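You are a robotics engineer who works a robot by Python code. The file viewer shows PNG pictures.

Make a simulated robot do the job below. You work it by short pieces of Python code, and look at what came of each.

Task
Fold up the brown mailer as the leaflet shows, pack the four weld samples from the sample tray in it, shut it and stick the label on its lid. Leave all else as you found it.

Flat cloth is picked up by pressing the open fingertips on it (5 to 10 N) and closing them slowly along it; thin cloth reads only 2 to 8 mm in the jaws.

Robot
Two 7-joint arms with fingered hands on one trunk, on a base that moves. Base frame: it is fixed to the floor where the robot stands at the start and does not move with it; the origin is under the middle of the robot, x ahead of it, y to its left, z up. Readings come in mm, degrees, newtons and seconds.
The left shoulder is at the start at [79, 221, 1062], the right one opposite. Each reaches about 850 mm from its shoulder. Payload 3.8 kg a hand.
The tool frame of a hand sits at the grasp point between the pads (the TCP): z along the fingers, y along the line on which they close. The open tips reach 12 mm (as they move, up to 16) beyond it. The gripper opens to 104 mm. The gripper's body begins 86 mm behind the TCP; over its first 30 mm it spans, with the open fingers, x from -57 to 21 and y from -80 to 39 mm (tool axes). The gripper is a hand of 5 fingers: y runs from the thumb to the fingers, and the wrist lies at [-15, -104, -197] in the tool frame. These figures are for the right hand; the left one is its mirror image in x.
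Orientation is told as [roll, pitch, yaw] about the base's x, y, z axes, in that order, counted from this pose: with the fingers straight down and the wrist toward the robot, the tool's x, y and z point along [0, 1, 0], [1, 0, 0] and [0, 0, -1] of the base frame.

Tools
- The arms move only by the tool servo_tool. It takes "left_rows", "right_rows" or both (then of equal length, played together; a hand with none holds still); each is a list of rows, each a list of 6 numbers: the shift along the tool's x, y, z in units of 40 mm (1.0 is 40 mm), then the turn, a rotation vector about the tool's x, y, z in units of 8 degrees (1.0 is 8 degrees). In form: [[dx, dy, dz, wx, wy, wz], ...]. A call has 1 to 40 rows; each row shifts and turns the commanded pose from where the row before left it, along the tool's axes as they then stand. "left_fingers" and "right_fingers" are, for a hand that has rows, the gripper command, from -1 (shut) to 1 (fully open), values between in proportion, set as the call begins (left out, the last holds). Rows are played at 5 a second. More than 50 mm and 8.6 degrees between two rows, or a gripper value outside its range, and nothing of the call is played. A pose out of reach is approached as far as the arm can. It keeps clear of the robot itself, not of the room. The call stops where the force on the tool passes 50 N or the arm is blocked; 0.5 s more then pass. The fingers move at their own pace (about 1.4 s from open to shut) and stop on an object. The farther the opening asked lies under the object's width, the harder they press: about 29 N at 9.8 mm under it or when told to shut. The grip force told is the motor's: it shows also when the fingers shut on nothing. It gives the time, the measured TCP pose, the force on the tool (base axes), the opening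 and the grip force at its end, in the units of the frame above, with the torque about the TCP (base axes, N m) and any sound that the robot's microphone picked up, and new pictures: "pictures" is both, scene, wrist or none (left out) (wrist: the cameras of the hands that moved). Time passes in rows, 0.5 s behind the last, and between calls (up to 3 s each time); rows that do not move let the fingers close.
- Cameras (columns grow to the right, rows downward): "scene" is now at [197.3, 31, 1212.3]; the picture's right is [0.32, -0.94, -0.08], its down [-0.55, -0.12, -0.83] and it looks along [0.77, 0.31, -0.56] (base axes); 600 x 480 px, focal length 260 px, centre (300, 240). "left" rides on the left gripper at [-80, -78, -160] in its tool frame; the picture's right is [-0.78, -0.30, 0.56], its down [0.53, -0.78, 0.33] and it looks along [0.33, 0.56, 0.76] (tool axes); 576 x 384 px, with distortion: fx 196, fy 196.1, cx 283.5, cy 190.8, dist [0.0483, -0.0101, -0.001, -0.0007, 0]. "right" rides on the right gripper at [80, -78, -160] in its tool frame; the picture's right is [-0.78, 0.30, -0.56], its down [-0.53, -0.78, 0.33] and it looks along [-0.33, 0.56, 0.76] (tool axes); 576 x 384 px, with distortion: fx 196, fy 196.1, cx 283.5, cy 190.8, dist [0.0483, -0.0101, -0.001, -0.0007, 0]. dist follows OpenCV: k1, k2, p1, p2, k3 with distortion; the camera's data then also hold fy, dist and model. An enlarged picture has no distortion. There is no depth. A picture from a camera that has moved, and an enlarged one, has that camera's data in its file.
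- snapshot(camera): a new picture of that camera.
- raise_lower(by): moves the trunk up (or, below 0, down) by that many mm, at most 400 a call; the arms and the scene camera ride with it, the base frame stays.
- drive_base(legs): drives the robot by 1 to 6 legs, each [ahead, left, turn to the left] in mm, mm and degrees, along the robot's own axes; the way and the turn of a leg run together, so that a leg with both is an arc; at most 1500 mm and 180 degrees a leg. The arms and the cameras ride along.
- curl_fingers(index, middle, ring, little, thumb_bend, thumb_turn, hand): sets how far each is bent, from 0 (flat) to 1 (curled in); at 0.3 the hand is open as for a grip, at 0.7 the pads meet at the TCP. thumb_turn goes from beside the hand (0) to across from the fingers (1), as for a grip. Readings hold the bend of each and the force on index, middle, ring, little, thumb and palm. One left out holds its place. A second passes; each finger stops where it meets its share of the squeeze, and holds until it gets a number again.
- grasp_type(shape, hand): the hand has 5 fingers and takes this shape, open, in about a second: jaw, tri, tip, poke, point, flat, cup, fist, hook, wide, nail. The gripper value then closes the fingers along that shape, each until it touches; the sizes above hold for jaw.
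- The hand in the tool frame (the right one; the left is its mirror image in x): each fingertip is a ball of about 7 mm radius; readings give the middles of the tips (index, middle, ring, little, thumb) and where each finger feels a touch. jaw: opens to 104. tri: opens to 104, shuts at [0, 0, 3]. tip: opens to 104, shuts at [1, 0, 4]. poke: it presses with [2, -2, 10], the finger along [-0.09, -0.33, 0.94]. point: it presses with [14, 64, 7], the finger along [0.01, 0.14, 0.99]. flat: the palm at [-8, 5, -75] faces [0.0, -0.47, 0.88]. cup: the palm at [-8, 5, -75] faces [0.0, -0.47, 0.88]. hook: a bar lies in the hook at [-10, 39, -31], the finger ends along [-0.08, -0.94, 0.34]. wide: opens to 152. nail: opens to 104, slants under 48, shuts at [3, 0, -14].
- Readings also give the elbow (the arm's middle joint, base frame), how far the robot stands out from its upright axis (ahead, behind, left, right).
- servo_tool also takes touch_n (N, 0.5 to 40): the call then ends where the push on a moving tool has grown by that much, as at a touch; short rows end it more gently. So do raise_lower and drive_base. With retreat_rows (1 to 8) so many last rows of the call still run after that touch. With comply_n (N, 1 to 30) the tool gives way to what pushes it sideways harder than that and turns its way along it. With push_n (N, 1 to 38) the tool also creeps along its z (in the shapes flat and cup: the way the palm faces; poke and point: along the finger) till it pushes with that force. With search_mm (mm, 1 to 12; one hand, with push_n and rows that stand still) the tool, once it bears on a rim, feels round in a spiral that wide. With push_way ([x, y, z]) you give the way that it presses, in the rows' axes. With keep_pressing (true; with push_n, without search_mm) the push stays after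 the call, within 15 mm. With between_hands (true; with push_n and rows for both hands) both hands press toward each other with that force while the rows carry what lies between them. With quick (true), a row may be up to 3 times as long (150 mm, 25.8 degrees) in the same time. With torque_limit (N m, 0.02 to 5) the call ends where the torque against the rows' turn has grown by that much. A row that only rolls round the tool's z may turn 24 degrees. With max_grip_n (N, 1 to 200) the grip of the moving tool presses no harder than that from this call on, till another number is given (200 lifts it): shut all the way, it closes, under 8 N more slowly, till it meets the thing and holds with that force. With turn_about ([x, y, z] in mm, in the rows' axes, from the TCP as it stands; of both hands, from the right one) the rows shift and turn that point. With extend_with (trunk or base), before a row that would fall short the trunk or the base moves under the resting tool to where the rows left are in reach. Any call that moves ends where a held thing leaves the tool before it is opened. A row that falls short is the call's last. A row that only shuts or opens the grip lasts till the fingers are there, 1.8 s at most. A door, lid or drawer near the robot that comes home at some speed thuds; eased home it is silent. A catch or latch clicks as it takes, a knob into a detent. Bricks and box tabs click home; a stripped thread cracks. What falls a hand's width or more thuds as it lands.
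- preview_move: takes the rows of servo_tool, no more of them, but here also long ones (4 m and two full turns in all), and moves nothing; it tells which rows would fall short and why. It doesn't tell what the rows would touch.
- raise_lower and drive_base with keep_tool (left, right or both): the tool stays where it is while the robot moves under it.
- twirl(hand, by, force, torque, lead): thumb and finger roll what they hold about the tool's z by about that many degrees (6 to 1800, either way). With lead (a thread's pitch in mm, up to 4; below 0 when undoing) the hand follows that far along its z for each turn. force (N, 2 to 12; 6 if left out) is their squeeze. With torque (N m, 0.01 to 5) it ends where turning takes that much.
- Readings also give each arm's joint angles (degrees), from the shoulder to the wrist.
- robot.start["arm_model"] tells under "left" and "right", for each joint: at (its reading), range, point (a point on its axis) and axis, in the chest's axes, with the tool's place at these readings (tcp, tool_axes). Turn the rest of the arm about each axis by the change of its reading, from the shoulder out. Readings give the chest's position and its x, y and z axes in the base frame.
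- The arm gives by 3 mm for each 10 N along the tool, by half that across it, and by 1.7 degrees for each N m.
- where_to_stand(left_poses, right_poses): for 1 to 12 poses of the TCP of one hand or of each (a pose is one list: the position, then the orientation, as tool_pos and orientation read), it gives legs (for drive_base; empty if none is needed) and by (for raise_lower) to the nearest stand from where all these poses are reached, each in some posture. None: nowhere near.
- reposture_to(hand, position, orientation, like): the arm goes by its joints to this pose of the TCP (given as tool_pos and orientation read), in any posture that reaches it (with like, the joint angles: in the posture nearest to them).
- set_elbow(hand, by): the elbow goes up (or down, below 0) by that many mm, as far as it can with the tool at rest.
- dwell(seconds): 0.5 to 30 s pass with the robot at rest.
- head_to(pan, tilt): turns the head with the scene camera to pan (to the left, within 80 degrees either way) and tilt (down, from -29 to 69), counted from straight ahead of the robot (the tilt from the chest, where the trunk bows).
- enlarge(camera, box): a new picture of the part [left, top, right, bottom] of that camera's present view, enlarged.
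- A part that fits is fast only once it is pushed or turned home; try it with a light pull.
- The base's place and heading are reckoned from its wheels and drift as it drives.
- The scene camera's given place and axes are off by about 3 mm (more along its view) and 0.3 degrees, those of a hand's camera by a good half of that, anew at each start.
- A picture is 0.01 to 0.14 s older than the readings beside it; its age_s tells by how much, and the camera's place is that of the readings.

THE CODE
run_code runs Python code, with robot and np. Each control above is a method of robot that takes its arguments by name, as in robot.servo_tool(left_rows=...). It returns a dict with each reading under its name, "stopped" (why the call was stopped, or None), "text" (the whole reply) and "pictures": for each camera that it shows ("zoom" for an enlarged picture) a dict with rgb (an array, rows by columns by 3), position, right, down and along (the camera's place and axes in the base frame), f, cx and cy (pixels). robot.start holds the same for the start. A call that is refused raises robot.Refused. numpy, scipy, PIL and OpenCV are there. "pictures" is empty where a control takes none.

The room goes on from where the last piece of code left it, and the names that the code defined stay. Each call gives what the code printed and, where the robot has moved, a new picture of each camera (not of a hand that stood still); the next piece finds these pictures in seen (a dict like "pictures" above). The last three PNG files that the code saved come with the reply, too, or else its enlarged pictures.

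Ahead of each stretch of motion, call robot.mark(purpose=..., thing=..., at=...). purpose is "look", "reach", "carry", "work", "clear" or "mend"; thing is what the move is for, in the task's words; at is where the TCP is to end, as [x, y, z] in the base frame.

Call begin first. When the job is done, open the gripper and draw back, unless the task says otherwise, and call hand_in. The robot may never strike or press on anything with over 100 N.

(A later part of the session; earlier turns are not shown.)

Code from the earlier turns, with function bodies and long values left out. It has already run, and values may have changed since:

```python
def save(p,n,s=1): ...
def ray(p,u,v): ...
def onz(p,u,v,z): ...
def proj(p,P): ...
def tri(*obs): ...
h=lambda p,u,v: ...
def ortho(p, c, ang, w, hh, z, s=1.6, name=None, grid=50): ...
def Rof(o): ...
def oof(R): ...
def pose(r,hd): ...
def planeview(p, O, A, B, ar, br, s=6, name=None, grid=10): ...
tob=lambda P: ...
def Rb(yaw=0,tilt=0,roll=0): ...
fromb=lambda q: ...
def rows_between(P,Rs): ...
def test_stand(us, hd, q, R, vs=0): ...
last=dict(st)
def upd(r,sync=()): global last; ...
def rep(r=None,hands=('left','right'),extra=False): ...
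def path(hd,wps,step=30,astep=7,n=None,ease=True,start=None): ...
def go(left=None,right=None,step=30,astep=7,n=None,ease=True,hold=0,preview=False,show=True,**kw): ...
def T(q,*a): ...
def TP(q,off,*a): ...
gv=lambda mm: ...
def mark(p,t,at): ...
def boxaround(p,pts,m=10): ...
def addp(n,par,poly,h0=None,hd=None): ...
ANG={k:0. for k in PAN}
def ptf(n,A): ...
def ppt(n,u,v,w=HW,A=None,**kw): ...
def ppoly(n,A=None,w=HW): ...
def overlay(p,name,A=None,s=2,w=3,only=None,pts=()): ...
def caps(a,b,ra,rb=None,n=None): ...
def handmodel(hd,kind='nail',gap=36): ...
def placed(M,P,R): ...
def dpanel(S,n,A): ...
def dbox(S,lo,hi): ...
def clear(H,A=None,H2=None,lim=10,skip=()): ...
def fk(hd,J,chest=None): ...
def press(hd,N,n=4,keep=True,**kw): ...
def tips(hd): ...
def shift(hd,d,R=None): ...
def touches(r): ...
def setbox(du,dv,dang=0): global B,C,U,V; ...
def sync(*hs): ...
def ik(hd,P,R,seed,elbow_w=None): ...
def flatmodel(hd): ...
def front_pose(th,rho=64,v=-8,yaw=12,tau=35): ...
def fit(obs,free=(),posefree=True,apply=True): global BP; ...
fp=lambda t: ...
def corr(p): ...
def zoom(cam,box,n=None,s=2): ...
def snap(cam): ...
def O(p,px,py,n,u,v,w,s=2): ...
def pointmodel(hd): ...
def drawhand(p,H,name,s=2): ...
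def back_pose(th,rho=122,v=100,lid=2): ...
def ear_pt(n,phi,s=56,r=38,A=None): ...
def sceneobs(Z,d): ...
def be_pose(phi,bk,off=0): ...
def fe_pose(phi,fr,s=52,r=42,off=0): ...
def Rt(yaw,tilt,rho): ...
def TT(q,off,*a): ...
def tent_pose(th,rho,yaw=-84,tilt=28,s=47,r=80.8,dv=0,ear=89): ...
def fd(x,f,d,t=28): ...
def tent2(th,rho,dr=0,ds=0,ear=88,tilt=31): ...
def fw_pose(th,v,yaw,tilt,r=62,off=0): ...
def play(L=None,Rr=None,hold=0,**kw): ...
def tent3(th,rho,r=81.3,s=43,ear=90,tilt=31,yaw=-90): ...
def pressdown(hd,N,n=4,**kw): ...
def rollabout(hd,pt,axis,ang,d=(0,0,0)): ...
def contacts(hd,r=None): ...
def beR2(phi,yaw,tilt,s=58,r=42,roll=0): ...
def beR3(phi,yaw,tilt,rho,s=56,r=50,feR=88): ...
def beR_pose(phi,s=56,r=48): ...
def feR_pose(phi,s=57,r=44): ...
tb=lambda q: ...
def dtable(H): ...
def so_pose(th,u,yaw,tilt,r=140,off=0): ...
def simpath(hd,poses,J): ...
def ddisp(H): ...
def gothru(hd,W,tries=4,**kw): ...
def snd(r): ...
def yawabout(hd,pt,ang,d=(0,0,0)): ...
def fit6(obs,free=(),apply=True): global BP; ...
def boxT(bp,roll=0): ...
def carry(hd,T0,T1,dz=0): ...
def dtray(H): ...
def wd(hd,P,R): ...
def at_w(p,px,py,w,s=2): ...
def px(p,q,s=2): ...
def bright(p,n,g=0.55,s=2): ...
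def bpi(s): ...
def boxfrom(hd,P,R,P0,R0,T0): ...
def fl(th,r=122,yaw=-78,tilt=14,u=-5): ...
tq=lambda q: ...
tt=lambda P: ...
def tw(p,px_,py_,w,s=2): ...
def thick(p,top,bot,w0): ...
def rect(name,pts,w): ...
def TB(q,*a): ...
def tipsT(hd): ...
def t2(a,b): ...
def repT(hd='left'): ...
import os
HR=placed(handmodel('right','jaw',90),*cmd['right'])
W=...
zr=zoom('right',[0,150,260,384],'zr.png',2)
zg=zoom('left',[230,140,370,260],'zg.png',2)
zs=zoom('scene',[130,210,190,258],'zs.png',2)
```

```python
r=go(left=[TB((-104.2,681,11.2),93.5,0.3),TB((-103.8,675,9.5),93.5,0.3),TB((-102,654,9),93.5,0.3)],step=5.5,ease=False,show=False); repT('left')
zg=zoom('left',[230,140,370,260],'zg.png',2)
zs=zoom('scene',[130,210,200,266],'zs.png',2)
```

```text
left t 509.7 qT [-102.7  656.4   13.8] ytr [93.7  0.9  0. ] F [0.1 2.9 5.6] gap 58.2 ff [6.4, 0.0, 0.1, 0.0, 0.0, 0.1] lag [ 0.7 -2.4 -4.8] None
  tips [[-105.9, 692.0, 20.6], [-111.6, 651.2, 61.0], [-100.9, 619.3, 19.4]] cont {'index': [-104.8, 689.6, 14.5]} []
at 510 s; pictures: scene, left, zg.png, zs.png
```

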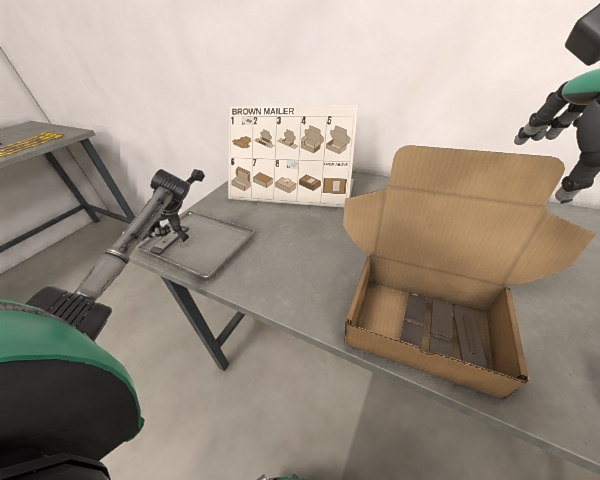

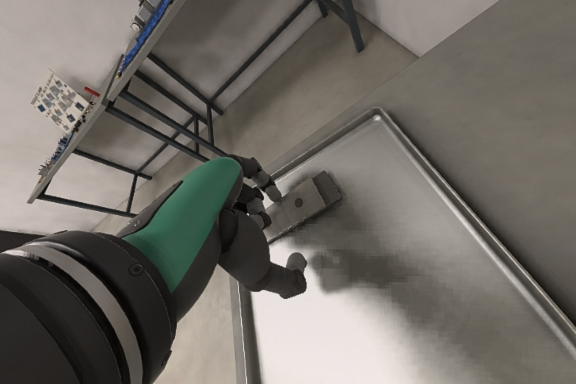

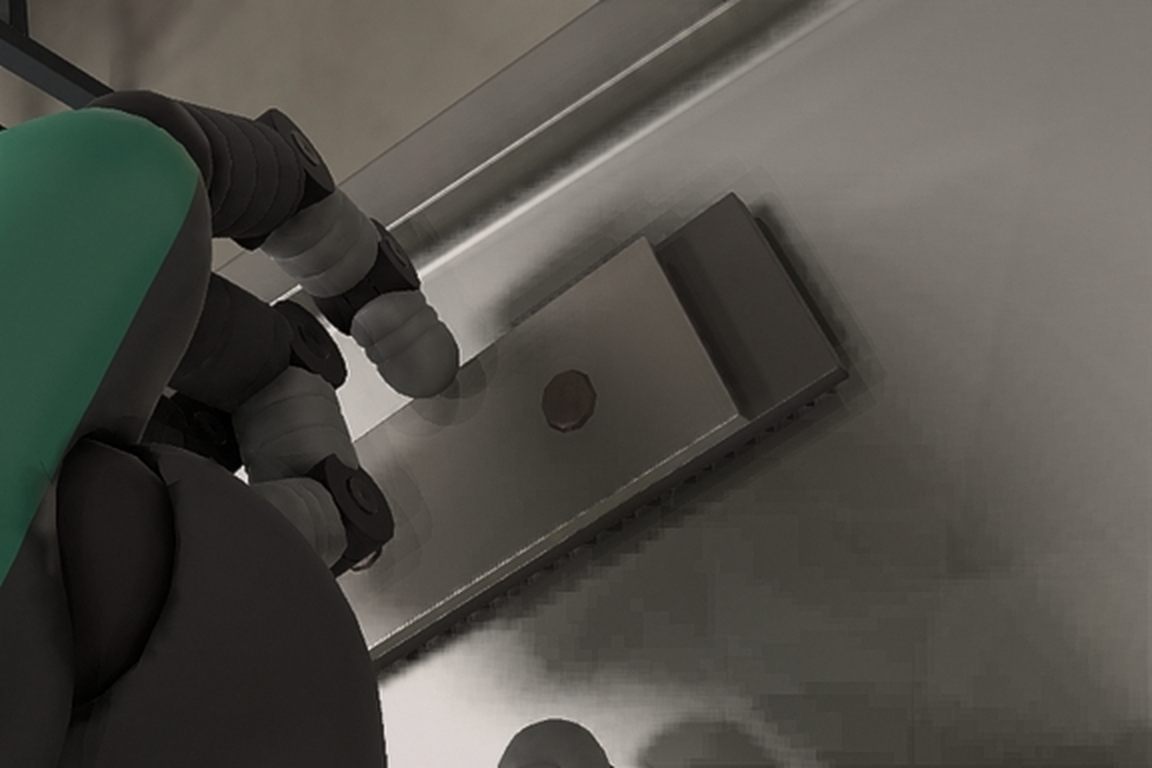

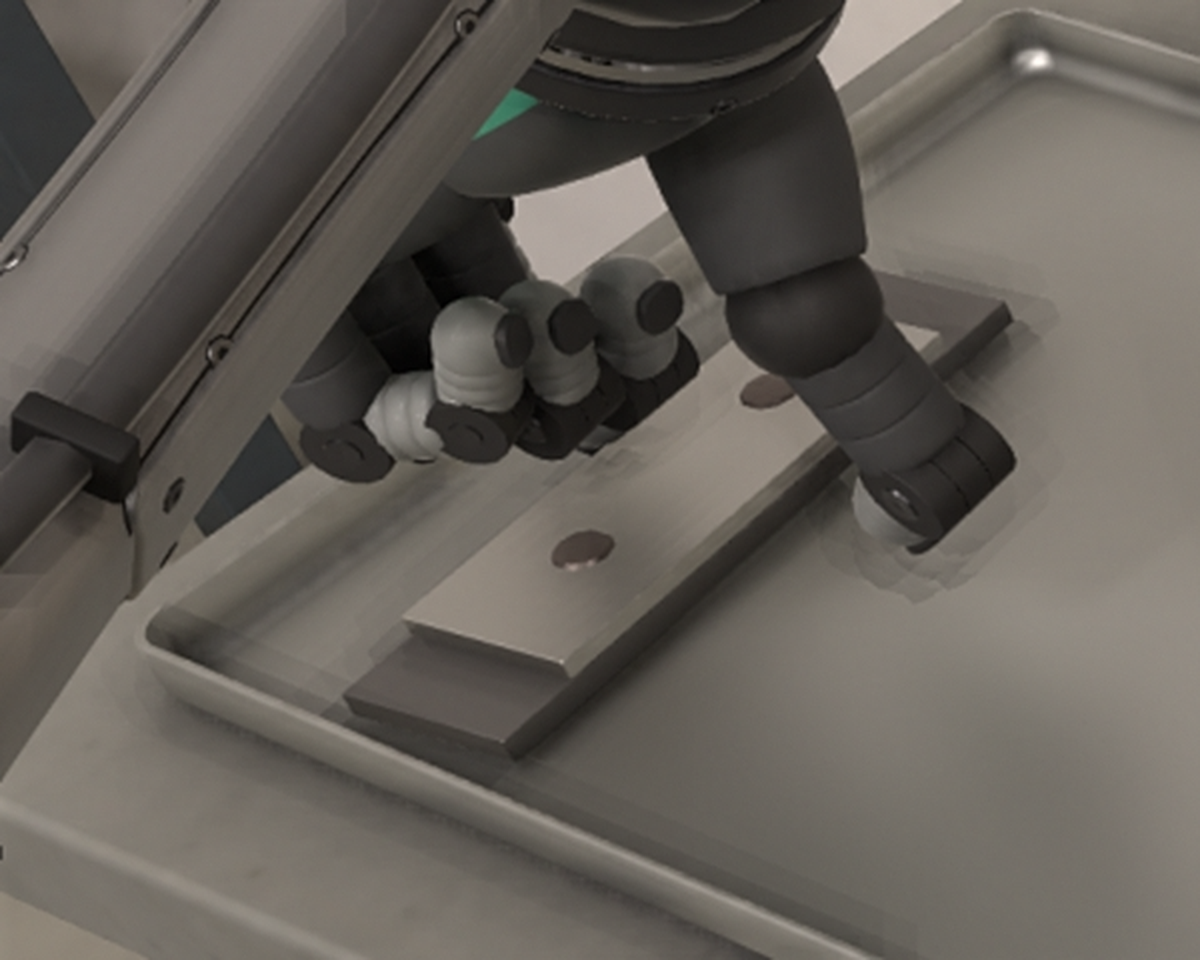

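```python
for w in (12.5,13.5,14.5):
    a=tw(zg,643,238,w); b=tw(zg,741,413,w); c=tw(zg,370,648,w); p=tw(zg,568,400,w+1)
    print(w,a.round(1),b.round(1),c.round(1),p.round(1),'width',np.linalg.norm(a-b).round(1),'ang',np.degrees(np.arctan2(*(b-c)[1::-1])).round(1))
print(t2((zg,568,400),(zs,768,391)),tw(zs,582,549,13).round(1),tw(zs,768,391,13).round(1))
print([tw(zs,x,y,w).round(1).tolist() for x,y,w in [(505,741,7),(345,699,7),(1002,301,7),(563,664,12),(405,620,12)]])
```

```text
12.5 [-62.4 692.5  12.5] [-58.8 658.2  12.5] [-128.3  652.1   12.5] [-82.6 673.1  13.5] width 34.5 ang 5.0
13.5 [-62.1 691.8  13.5] [-58.5 657.7  13.5] [-127.6  651.6   13.5] [-82.1 672.5  14.5] width 34.3 ang 5.0
14.5 [-61.8 691.1  14.5] [-58.2 657.2  14.5] [-126.9  651.2   14.5] [-81.7 672.   15.5] width 34.1 ang 5.0
(array([-81.8, 672. ,  13.1]), [1.3, 1.3]) [-124.9  666.8   13. ] [-81.7 670.1  13. ]
[[-159.8, 647.6, 7.0], [-163.6, 681.7, 7.0], [-41.7, 657.9, 7.0], [-145.9, 647.3, 12.0], [-149.0, 681.8, 12.0]]
at 510 s; pictures: none, as the robot has not moved
```

```python
g=(-105,671)
r=go(left=[TB((-102.5,658,12),93.8,0.3),TB((*g,8),95,0.0)],n=3,ease=False,left_fingers=-0.115,show=False); repT('left')
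r=go(left=[TB((*g,-9),95,0.0)],step=3,ease=False,touch_n=3,show=False); repT('left')
r=upd(robot.servo_tool(left_rows=[[0]*6]*6,left_fingers=-1,max_grip_n=10,push_n=3)); repT('left'); print(last['left_gripper_force'],last['left_fingertips'])
z0=zoom('left',[245,170,365,280],'z0.png',2)
if last['left_finger_gap']>27:
    mark('carry','weld sample',fromb((7,52,4)))
    r=upd(robot.servo_tool(left_rows=[[0,0,-0.2,0,0,0]]*3)); sync('left'); repT('left'); print(last['left_gripper_force'],last['left_fingertips'])
    z1=zoom('left',[245,170,365,280],'z1.png',2)
zs=zoom('scene',[130,205,200,261],'zs.png',2)
```

```text
left t 510.9 qT [-104.9  670.9    6.8] ytr [95.  -0.1  0.3] F [-0.2 -0.3  0.4] gap 46.1 ff [0.0, 0.0, 0.0, 0.0, 0.0, 0.0] lag [-0.1  0.1  1.2] None
  tips [[-106.4, 700.8, 19.8], [-113.7, 666.3, 54.1], [-101.1, 640.7, 21.5]] cont {} []
left t 512.5 qT [-104.3  671.8   -1.3] ytr [95.  -0.   0.3] F [0.4 0.2 1.4] gap 45.7 ff [0.8, 0.0, 0.0, 0.1, 0.5, 0.0] lag [0. 0. 0.] stopped in row 6 (left hand): the force on the tool changed by as much as was asked; the commanded pose now lies on the row's line, as far along as the tool got
  tips [[-106.0, 702.3, 13.1], [-113.1, 667.1, 45.9], [-101.1, 641.3, 14.0]] cont {'index': [-101.3, 698.1, 4.3], 'thumb': [-106.1, 646.0, 4.4]} []
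left t 515.1 qT [-105.5  670.9   -1.6] ytr [94.9 -0.1  0.2] F [ 0.1 -0.9  3.4] gap 30.5 ff [11.1, 0.0, 0.1, 0.0, 12.5, 0.1] lag [1.2 0.9 0.3] None
  tips [[-104.3, 692.6, 13.4], [-113.5, 668.4, 56.1], [-102.0, 646.3, 12.2]] cont {'index': [-106.7, 687.0, 9.0], 'thumb': [-103.2, 650.5, 10.1]} []
9.8 [[-3.0, 21.4, -15.0], [8.4, -2.0, -57.7], [25.0, -4.7, -65.3], [36.9, -6.3, -70.2], [-1.4, -24.9, -13.8]]
left t 516.2 qT [-103.8  672.6   19.1] ytr [95.  -0.1  0.3] F [ 0.2  0.1 -2.1] gap 30.1 ff [9.6, 0.1, 0.0, 0.0, 9.6, 0.0] lag [0. 0. 0.] None
  tips [[-102.6, 694.2, 34.0], [-111.7, 670.0, 76.8], [-100.1, 648.0, 32.9]] cont {'index': [-105.0, 689.6, 31.7], 'thumb': [-101.7, 653.7, 31.4]} []
9.7 [[-3.0, 21.4, -15.0], [8.4, -2.0, -57.7], [25.0, -4.7, -65.3], [36.9, -6.3, -70.2], [-1.4, -24.9, -13.8]]
at 516 s; pictures: scene, left, z0.png, z1.png, zs.png
```

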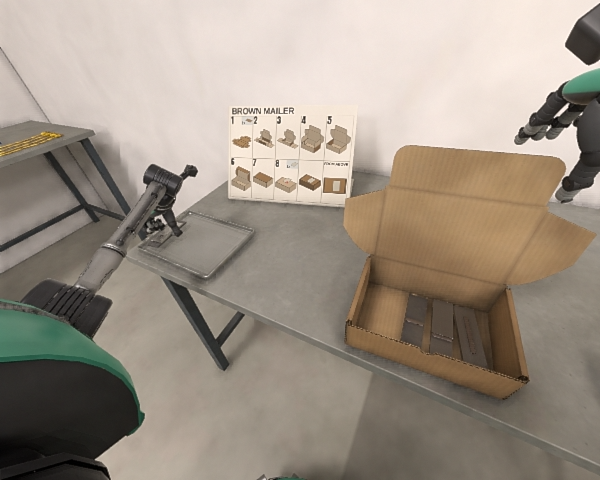

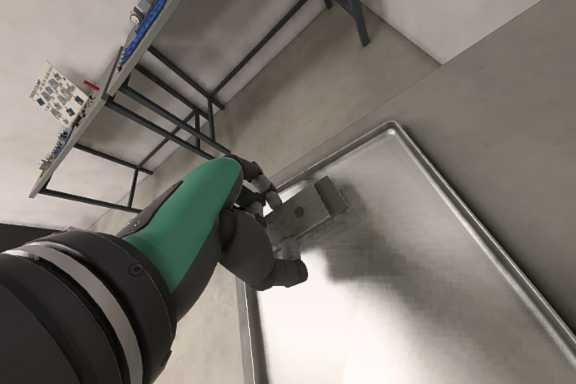

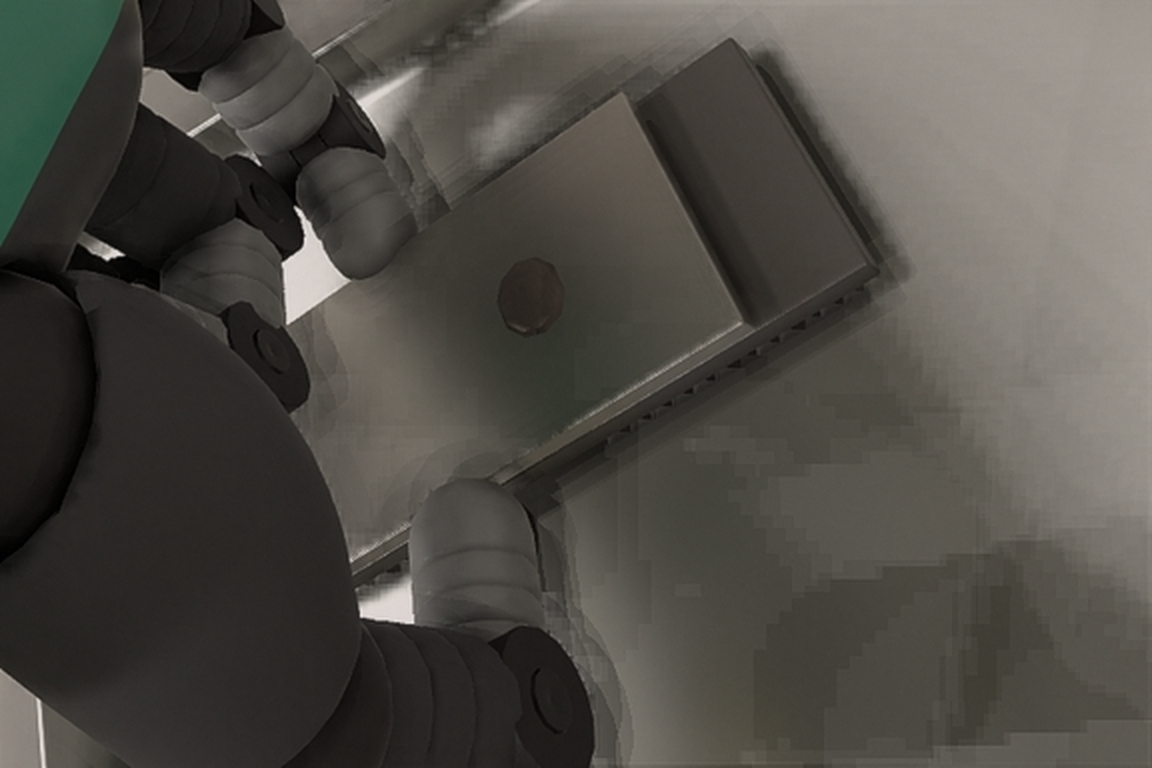

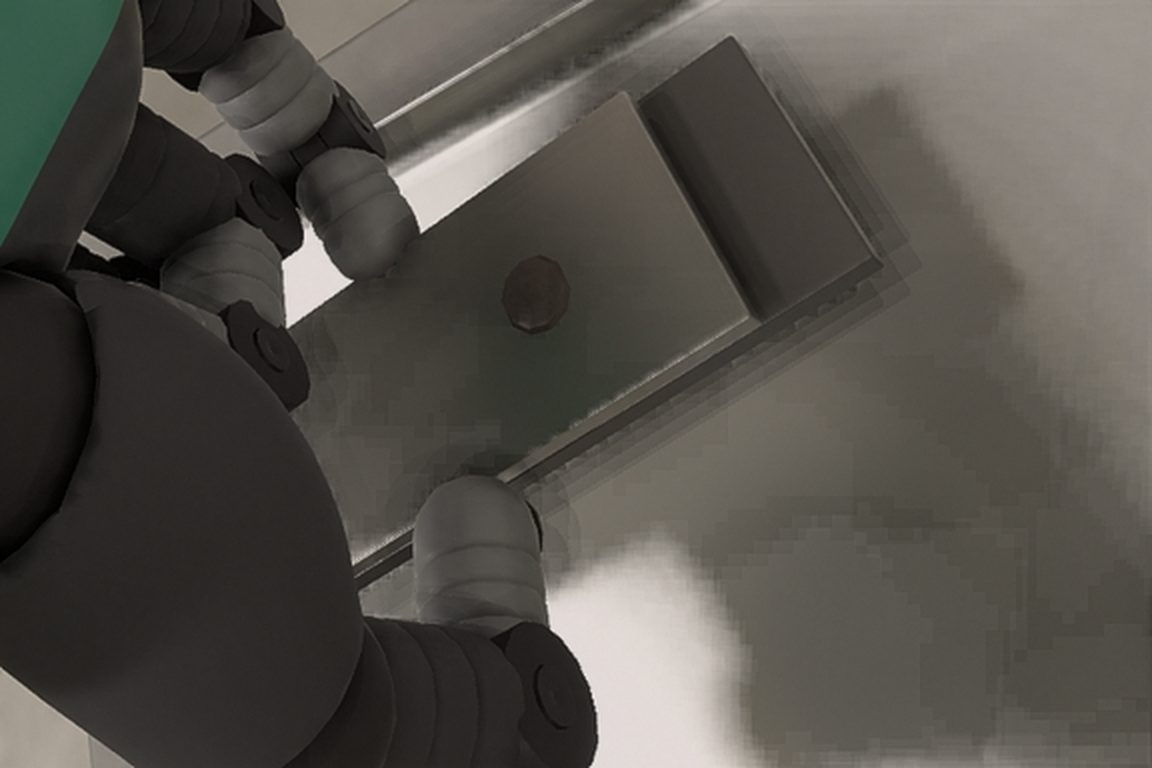

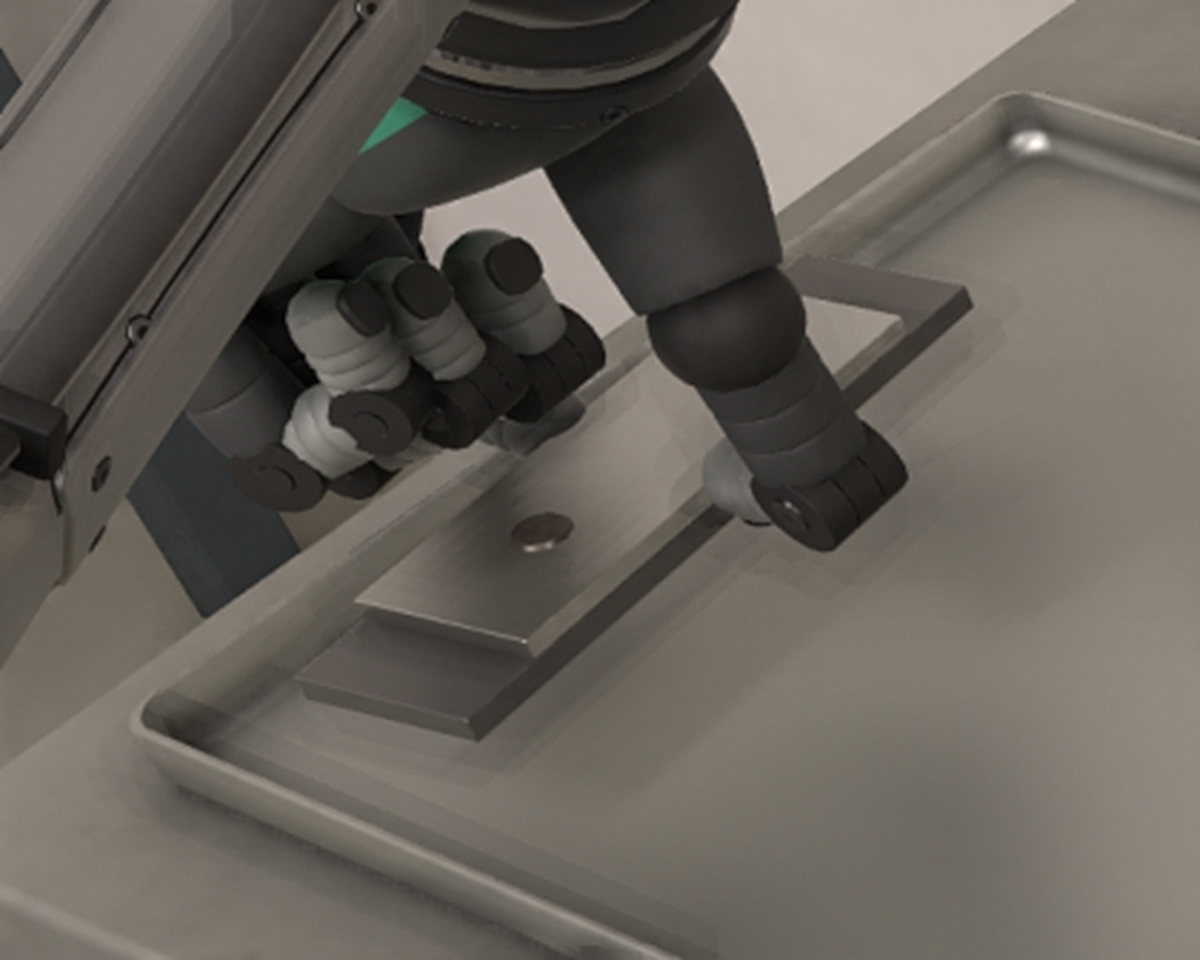

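```python
MN=handmodel('left','nail',33)
W=[TB((-103,668,42),93,0),TB((-102,630,56),80,0),TB((-102,520,60),42,0),TB((-102,390,68),-2,0),TB((-100,300,88),-35,0),T((-2,215,120),-63,0),T((8,140,128),-84,0),T((13,72,120),-90,0),T((14,51,95),-90,0),T((14,50,60),-90,0),T((14,50,18),-90,0)]
print([clear(placed(MN,*w),H2=HR,lim=12,skip=('base',)) for w in W[-6:]+[T((14,50,4),-90,0)]])
r=go(left=W,step=32,astep=7,show=False); rep(hands=('left',))
if not r['stopped']:
    r=go(left=[T((14,50,-3),-90,0)],step=4,ease=False,touch_n=2.2,show=False); rep(hands=('left',)); print(tips('left')[[0,4]],contacts('left'))
z2=zoom('left',[200,110,420,330],'z2.png',2)
zb=zoom('scene',[330,230,560,410],'zb.png',2)
```

```text
[[], [], [], [], [(10, 'thumb', 'siL'), (10, 'thumb', 'srL')], [(10, 'thumb', 'siL'), (11, 'wrist', 'leL')], [(10, 'thumb', 'siL'), (10, 'wrist', 'leL')]]
  > left joints allow a turn about the tool's z of: [140.0, -140.0]
left t 523.1 q [12.5 50.3 19.7] yaw,tilt,roll [-90.    0.1  -0.2] F [ 0.3  0.  -3.2] gap 29.8 ff [10.1, 0.1, 0.0, 0.0, 10.1, 0.0] lag [ 1.5 -0.3 -1.7]
STOPPED stopped in row 6 (left hand): the force on the tool changed by as much as was asked; the commanded pose now lies on the row's line, as far along as the tool got
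  > left joints allow a turn about the tool's z of: [140.0, -140.0]
  > stopped in row 6 (left hand): the force on the tool changed by as much as was asked; the commanded pose now lies on the row's line, as far along as the tool got
left t 524.7 q [13.5 47.5  5.9] yaw,tilt,roll [-90.    0.2  -0.1] F [-0.9  0.5 -1. ] gap 29.5 ff [11.9, 0.0, 0.0, 0.1, 10.8, 0.0] lag [0. 0. 0.]
[[10.8 25.8 19.6]
 [12.6 72.2 20.9]] {'index': array([11.9, 29.7, 17.5]), 'thumb': array([15.2, 65.7, 16.6])}
at 525 s; pictures: scene, left, z2.png, zb.png
```

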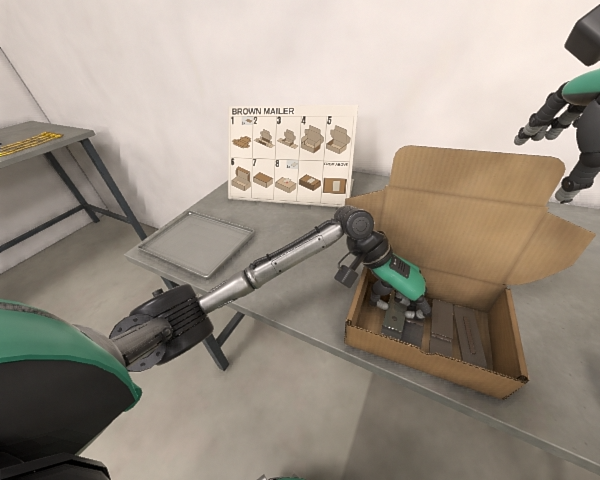

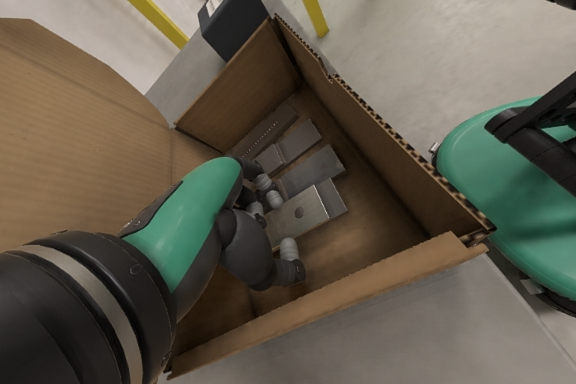

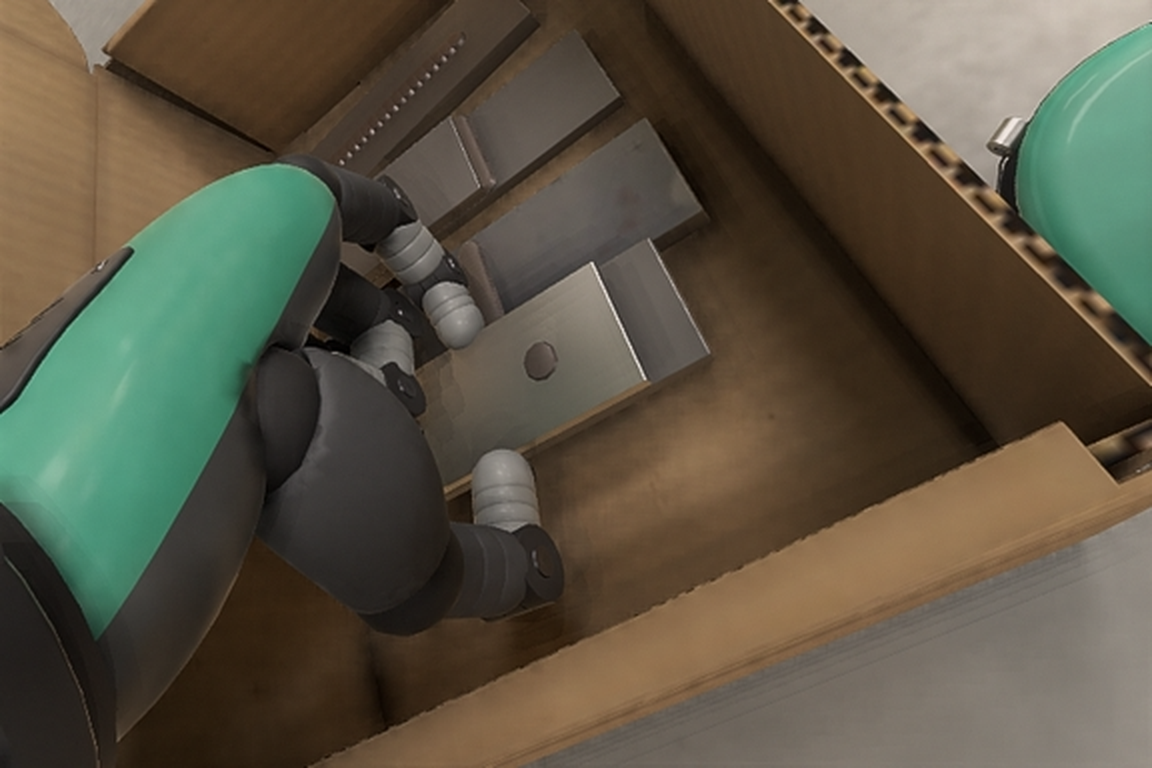

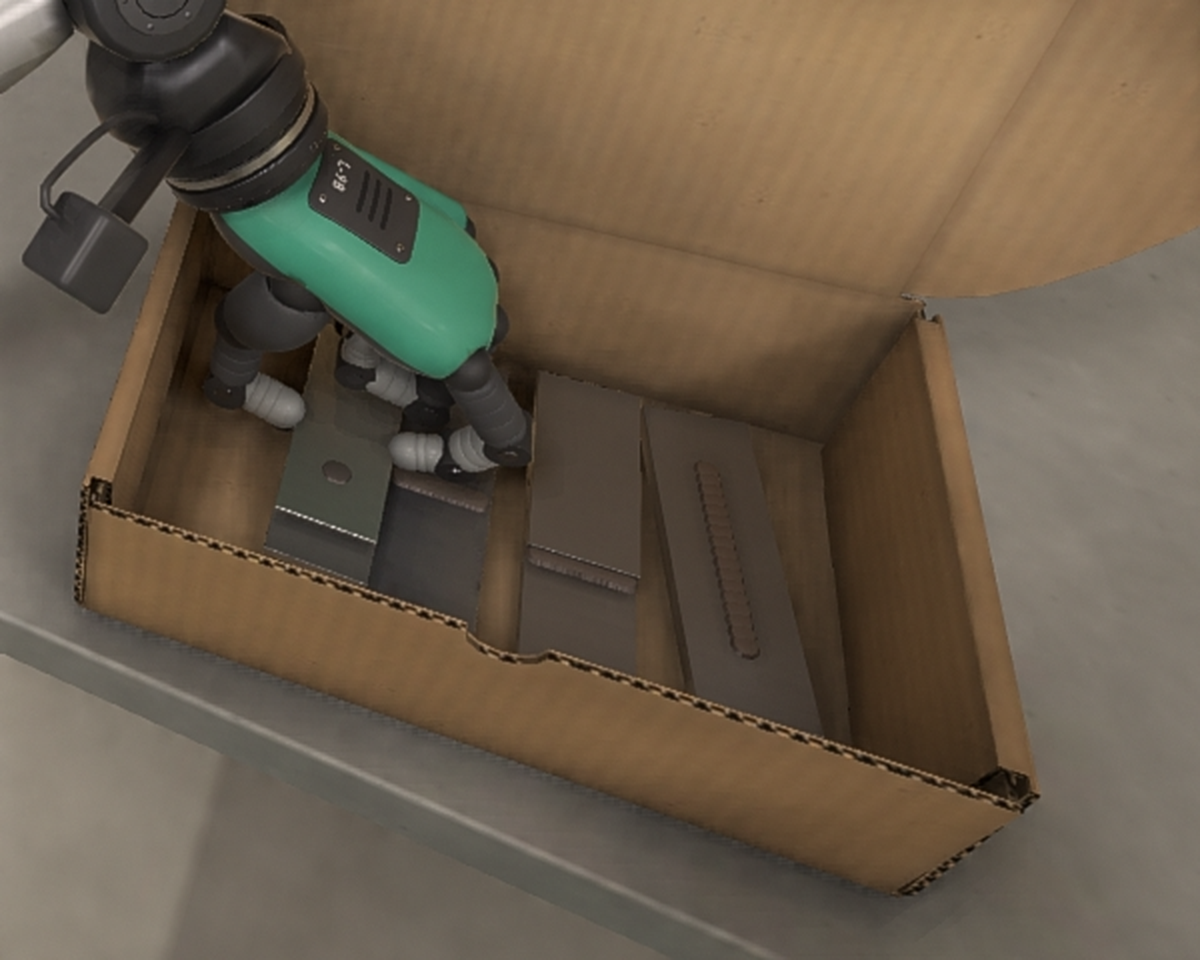

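```python
r=go(left=[T((13.5,52,4.5),-90,0)],n=1,show=False)
r=go(left=[T((13.5,52,4.5),-90,0)],n=1,hold=1,left_fingers=-0.24,show=False); rep(hands=('left',)); print(tips('left')[[0,4]],contacts('left'))
z2=zoom('left',[200,110,420,330],'z2.png',2)
zb=zoom('scene',[330,230,560,410],'zb.png',2)
```

```text
> left joints allow a turn about the tool's z of: [140.0, -140.0]
left t 526.7 q [14.7 53.2  4.6] yaw,tilt,roll [-89.9   0.1   0.4] F [0.4 1.  2.9] gap 40.4 ff [3.2, 0.0, 0.0, 0.0, 0.0, 0.1] lag [-1.2 -1.2 -0.1]
[[12.1 26.6 19.6]
 [13.8 81.1 18.9]] {'index': array([ 8.7, 29.6, 10.6])}
at 527 s; pictures: scene, left, z2.png, zb.png
```

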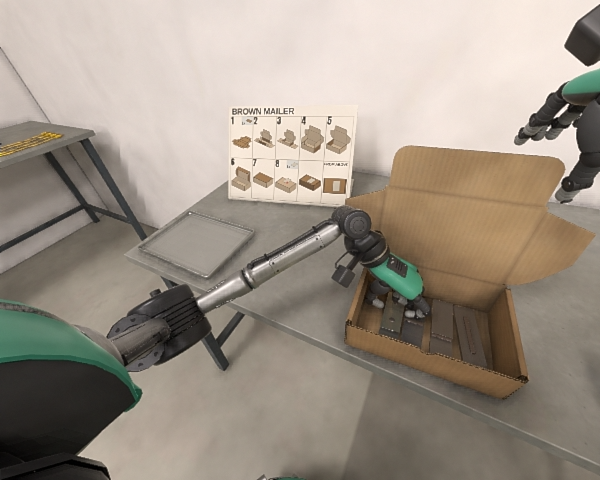

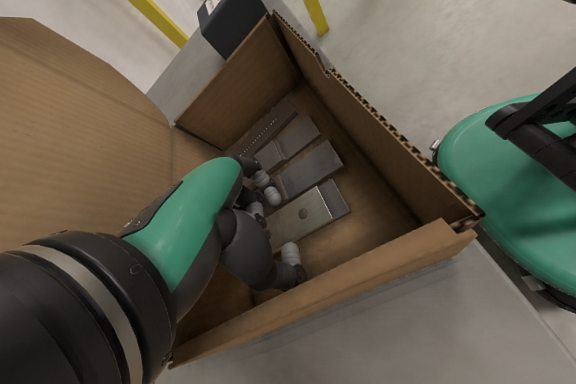

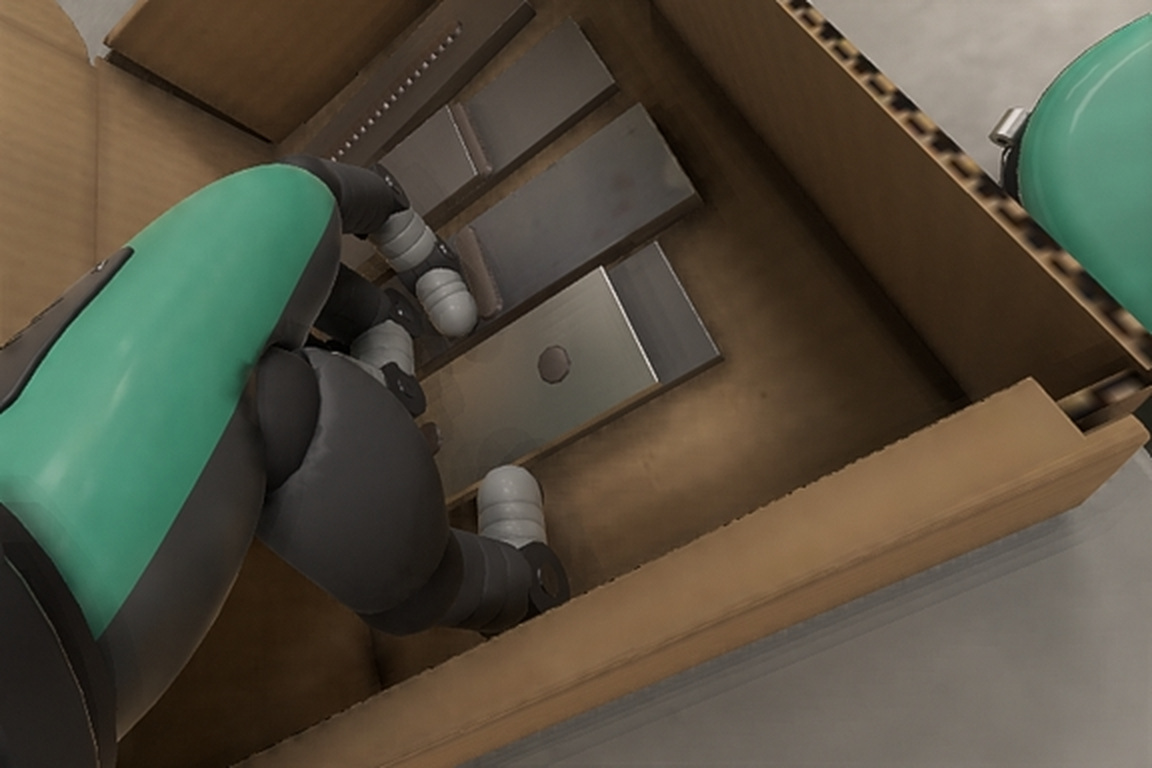

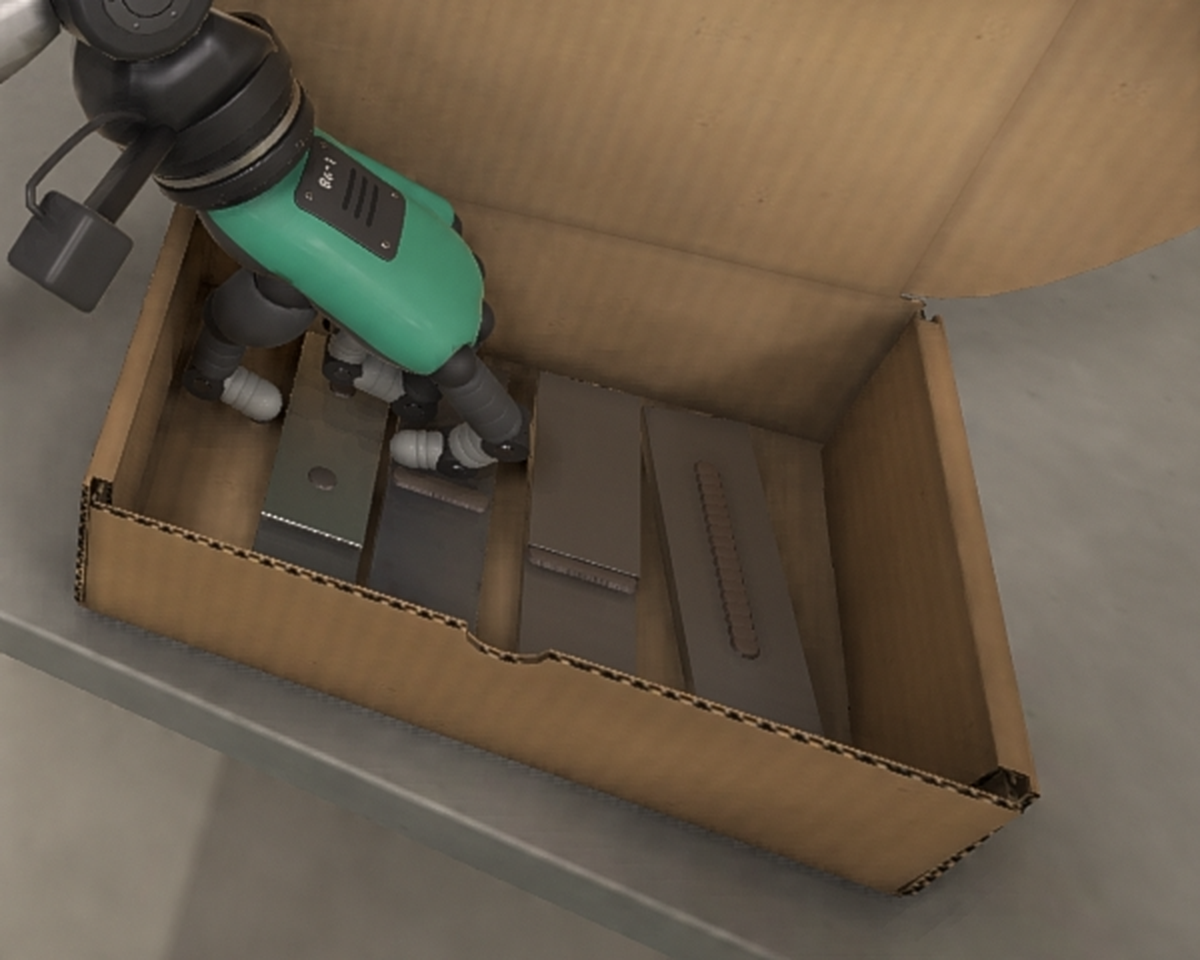

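```python
def lidA(al,tau=None,eL=None,eR=None,back=None):
    A=dict(ANG)
    if back is not None: A['back']=back
    A['lid']=al+90-A['back']
    if tau is not None: A['tuck']=tau
    if eL is not None: A['leL']=eL
    if eR is not None: A['leR']=eR
    return A
def lidpt(A,r,v,off): return ppt('lid',158.38+r,v,1.5+off,A)      # off>0: inner side
def tuckpt(A,s,v,off): return ppt('tuck',316.27+s,v,1.5+off,A)
def earpt(A,side,r,s,off): return ppt('leL' if side>0 else 'leR',158.38+r,side*(113.2+s),1.5+off,A)
def dense(hd,W,start=None,step=12,astep=5):
    P,R=path(hd,W,step,astep,None,False,start); return list(zip(P,R))
IDX={'left':np.array([0.,59,3]),'right':np.array([0.,59,3])}
A0=lidA(-5.2); print(A0['lid'],lidpt(A0,0,0,0),lidpt(A0,158,0,0),tuckpt(A0,72,0,0))
MLo=handmodel('left','tip',104); MLc=handmodel('left','tip',0); MRo=handmodel('right','tip',104); MRc=handmodel('right','tip',0)
AT=lidA(3)
LB=TT(lidpt(AT,134,-5,8),(0,5,4),40,0,-86)
W1=[T((13.5,51,30),-90),T((9,46,100),-88),TT((-22,55,150),(0,0,0),-62,0,-14)]
W2=[TT((-18,45,195),(0,0,0),-12,0,-48),TT((40,15,212),(0,0,0),30,0,-78),LB]
print('LB',tob(LB[0]),wd('left',*LB))
for P,R in dense('left',W1)[::2]: 
    c=clear(placed(handmodel('left','nail',40),P,R),H2=HR,lim=10,skip=('base',))
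    if c: print(tob(P).round(),c)
print('open',clear(placed(MLo,*W1[-1]),H2=HR,lim=25))
for P,R in dense('left',W2,W1[-1])[::2]: 
    c=clear(placed(handmodel('left','tip',30),P,R),H2=HR,lim=15)
    if c: print(tob(P).round(),c)
HLB=placed(MLc,*LB)
for tau in (0,20,40,60,75,85,95):
    A=lidA(3,tau); PR=TT(tuckpt(A,55-0.06*tau,-35,-7.5),IDX['right'],22,-8,0)
    print(tau,tob(PR[0]).round(),wd('right',*PR),clear(placed(MRo,*PR),A,H2=HLB,lim=15),'| L',clear(HLB,A,lim=8,skip=('lid',)))
go(left=W1+W2,preview=True)
```

```text
0.2982988121601693 [87.9  0.  79.1] [102.2   0.  236.4] [108.7   0.  308. ]
LB [ 66.5  -5.2 212.8] 343
[14. 52.  4.] [(5, 'thumb', 'siL'), (10, 'thumb', 'beL'), (10, 'wrist', 'leL')]
[14. 51. 28.] [(6, 'thumb', 'siL')]
[12. 49. 52.] [(7, 'thumb', 'siL'), (8, 'thumb', 'srL')]
open []
[ 57.   2. 212.] [(15, 'index', 'lid')]
0 [ 30. -57. 303.] 448 [(-4, 'index', 'tuck')] | L []
20 [ 12. -57. 300.] 430 [(-1, 'index', 'tuck')] | L []
40 [ -5. -57. 292.] 412 [(-1, 'index', 'tuck')] | L []
60 [-17. -57. 278.] 396 [(-1, 'index', 'tuck')] | L []
75 [-22. -57. 266.] 386 [(-1, 'index', 'tuck')] | L [(5, 'palm', 'tuck'), (6, 'index', 'tuck')]
85 [-24. -57. 257.] 381 [(-1, 'index', 'tuck')] | L [(-4, 'palm', 'tuck'), (-1, 'index', 'tuck'), (3, 'thumb', 'tuck')]
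95 [-24. -57. 249.] 378 [(-1, 'index', 'tuck')] | L [(-15, 'palm', 'tuck'), (-8, 'thumb', 'tuck'), (-7, 'index', 'tuck')]
27 rows: every row is in reach
left fingertips at the last pose, as now bent (base frame): [[660.0, 358.0, 1016.0], [607.0, 360.0, 1007.0], [598.0, 362.0, 991.0], [593.0, 365.0, 979.0], [628.0, 313.0, 1013.0]]
at 527 s; pictures: scene
```

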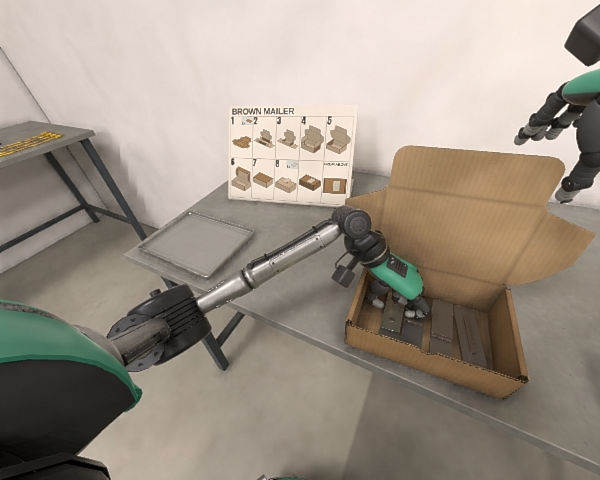

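```python
mark('reach','mailer lid',LB[0])
r=go(left=W1,step=32,astep=7,show=False)
upd(robot.grasp_type(shape='tip',hand='left')); upd(robot.grasp_type(shape='tip',hand='right'))
LB=TT(lidpt(AT,134,-5,8),(0,5,4),40,0,-88); W2[-1]=LB
R0s=TT(tuckpt(A0,55,-35,-13),IDX['right'],22,-14,0)
WR=[(R0s[0]+np.array([0,0,32.]),R0s[1]),R0s]
for P,R in dense('right',WR)[::2]: print(clear(placed(MRo,P,R),A0,lim=10),end=' ')
r=go(left=W2,right=WR,step=30,astep=7.5,left_fingers=-1,max_grip_n=25,show=False); rep()
print(tips('left')[[0,4]],tips('right')[[0,4]],last['left_fingertips'],last['right_fingertips'])
r=upd(robot.head_to(pan=0,tilt=30))
s=snap('scene'); overlay(s,'s.png',A=A0,only=['front','back','lid','tuck','leL','leR','soL','soR'])
```

```text
[] [(9, 'index', 'tuck')] [(9, 'index', 'tuck')] [(9, 'index', 'tuck')] [(2, 'index', 'tuck')]   > left joints allow a turn about the tool's z of: [40.0, -20.0]
  > right joints allow a turn about the tool's z of: [100.0, -80.0]
left t 535.0 q [ 62.7  -2.2 213. ] yaw,tilt,roll [ 40.3   0.1 -88.2] F [-6.7  1.7  1.5] gap 70.8 ff [6.7, 0.1, 0.1, 0.0, 0.0, 0.0] lag [ 3.8 -3.  -0.4]
right t 535.0 q [ 68.6 -56.  309.4] yaw,tilt,roll [ 21.4 -13.4  -0.2] F [ 3.4 -0.9  5.4] gap 104.0 ff [6.5, 0.0, 0.0, 0.0, 0.1, 0.1] lag [-0.8 -0.2 -2.3]
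[[104.   27.5 213.5]
 [ 44.4 -21.9 213.4]] [[124.7 -35.5 293.6]
 [ 14.8 -76.  321.3]] [[-0.5, 50.7, 4.1], [9.5, -3.6, -46.5], [25.7, -7.1, -54.7], [35.4, -7.9, -62.5], [-0.5, -26.7, 3.2]] [[-1.4, 61.8, 1.5], [-9.4, -3.3, -47.2], [-24.9, -6.6, -56.1], [-36.3, -7.9, -62.2], [1.0, -58.6, 1.7]]
at 537 s; pictures: scene, right, left, s.png
```

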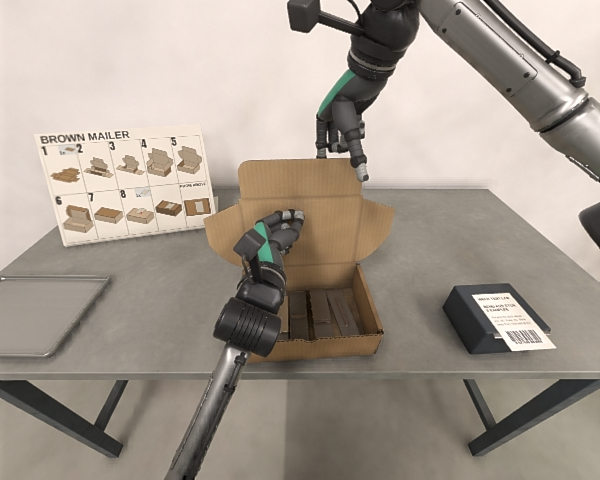

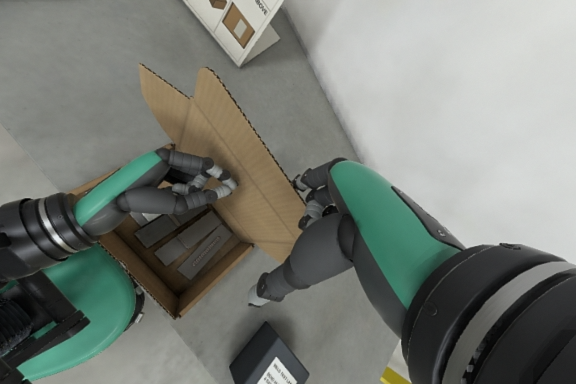

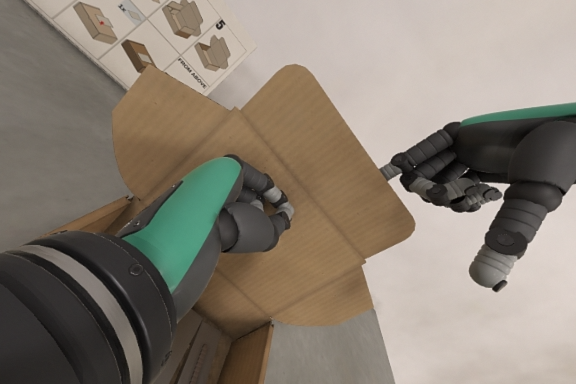

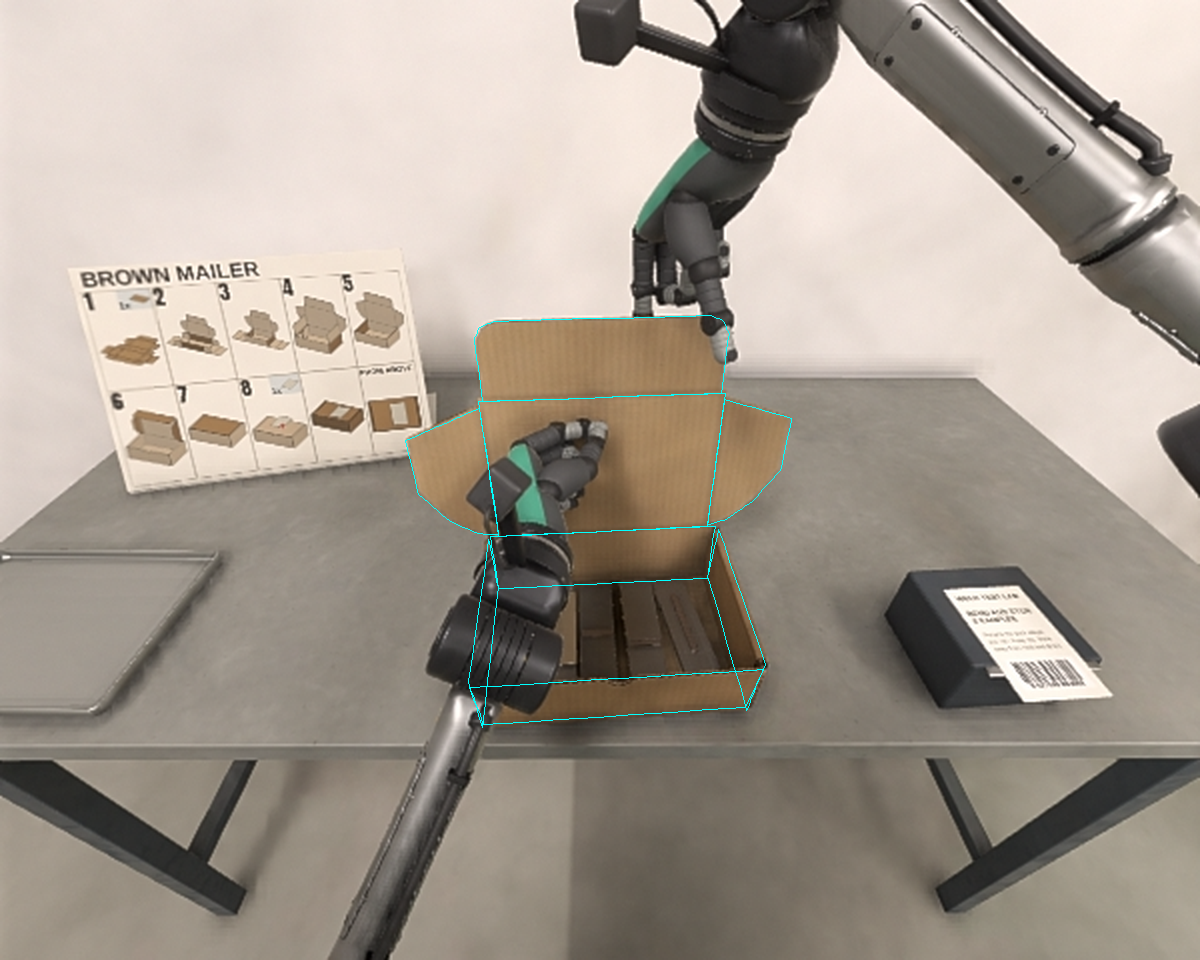

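```python
rep(); print(tips('left')[[0,4]],tips('right')[[0]],contacts('left'),contacts('right'))
zb=zoom('scene',[190,140,410,370],'zb.png',2); overlay(zb,'ob.png',A=A0,only=['front','back','lid','tuck','leL','leR','soL','soR']); os.remove('zb.png')
zr=zoom('right',[110,50,370,330],'zr.png',2); overlay(zr,'or.png',A=A0,only=['front','back','lid','tuck','leL','leR','soL','soR']); os.remove('zr.png')
```

```text
left t 536.4 q [ 66.1  -2.8 212. ] yaw,tilt,roll [ 40.    0.1 -87.8] F [0.5 1.1 0.8] gap 10.3 ff [0.0, 0.0, 0.1, 0.0, 0.0, 0.1] lag [ 0.4 -2.4  0.6]
right t 536.4 q [ 68.7 -55.8 306.8] yaw,tilt,roll [ 21.8 -14.   -0.3] F [-0.2 -0.6  0.3] gap 104.0 ff [0.1, 0.1, 0.1, 0.0, 0.1, 0.0] lag [-1.  -0.3  0.3]
[[ 82.    5.  212.9]
 [ 73.1   8.1 213. ]] [[119.8 -35.3 290.4]] {} {}
at 537 s; pictures: ob.png, or.png
```

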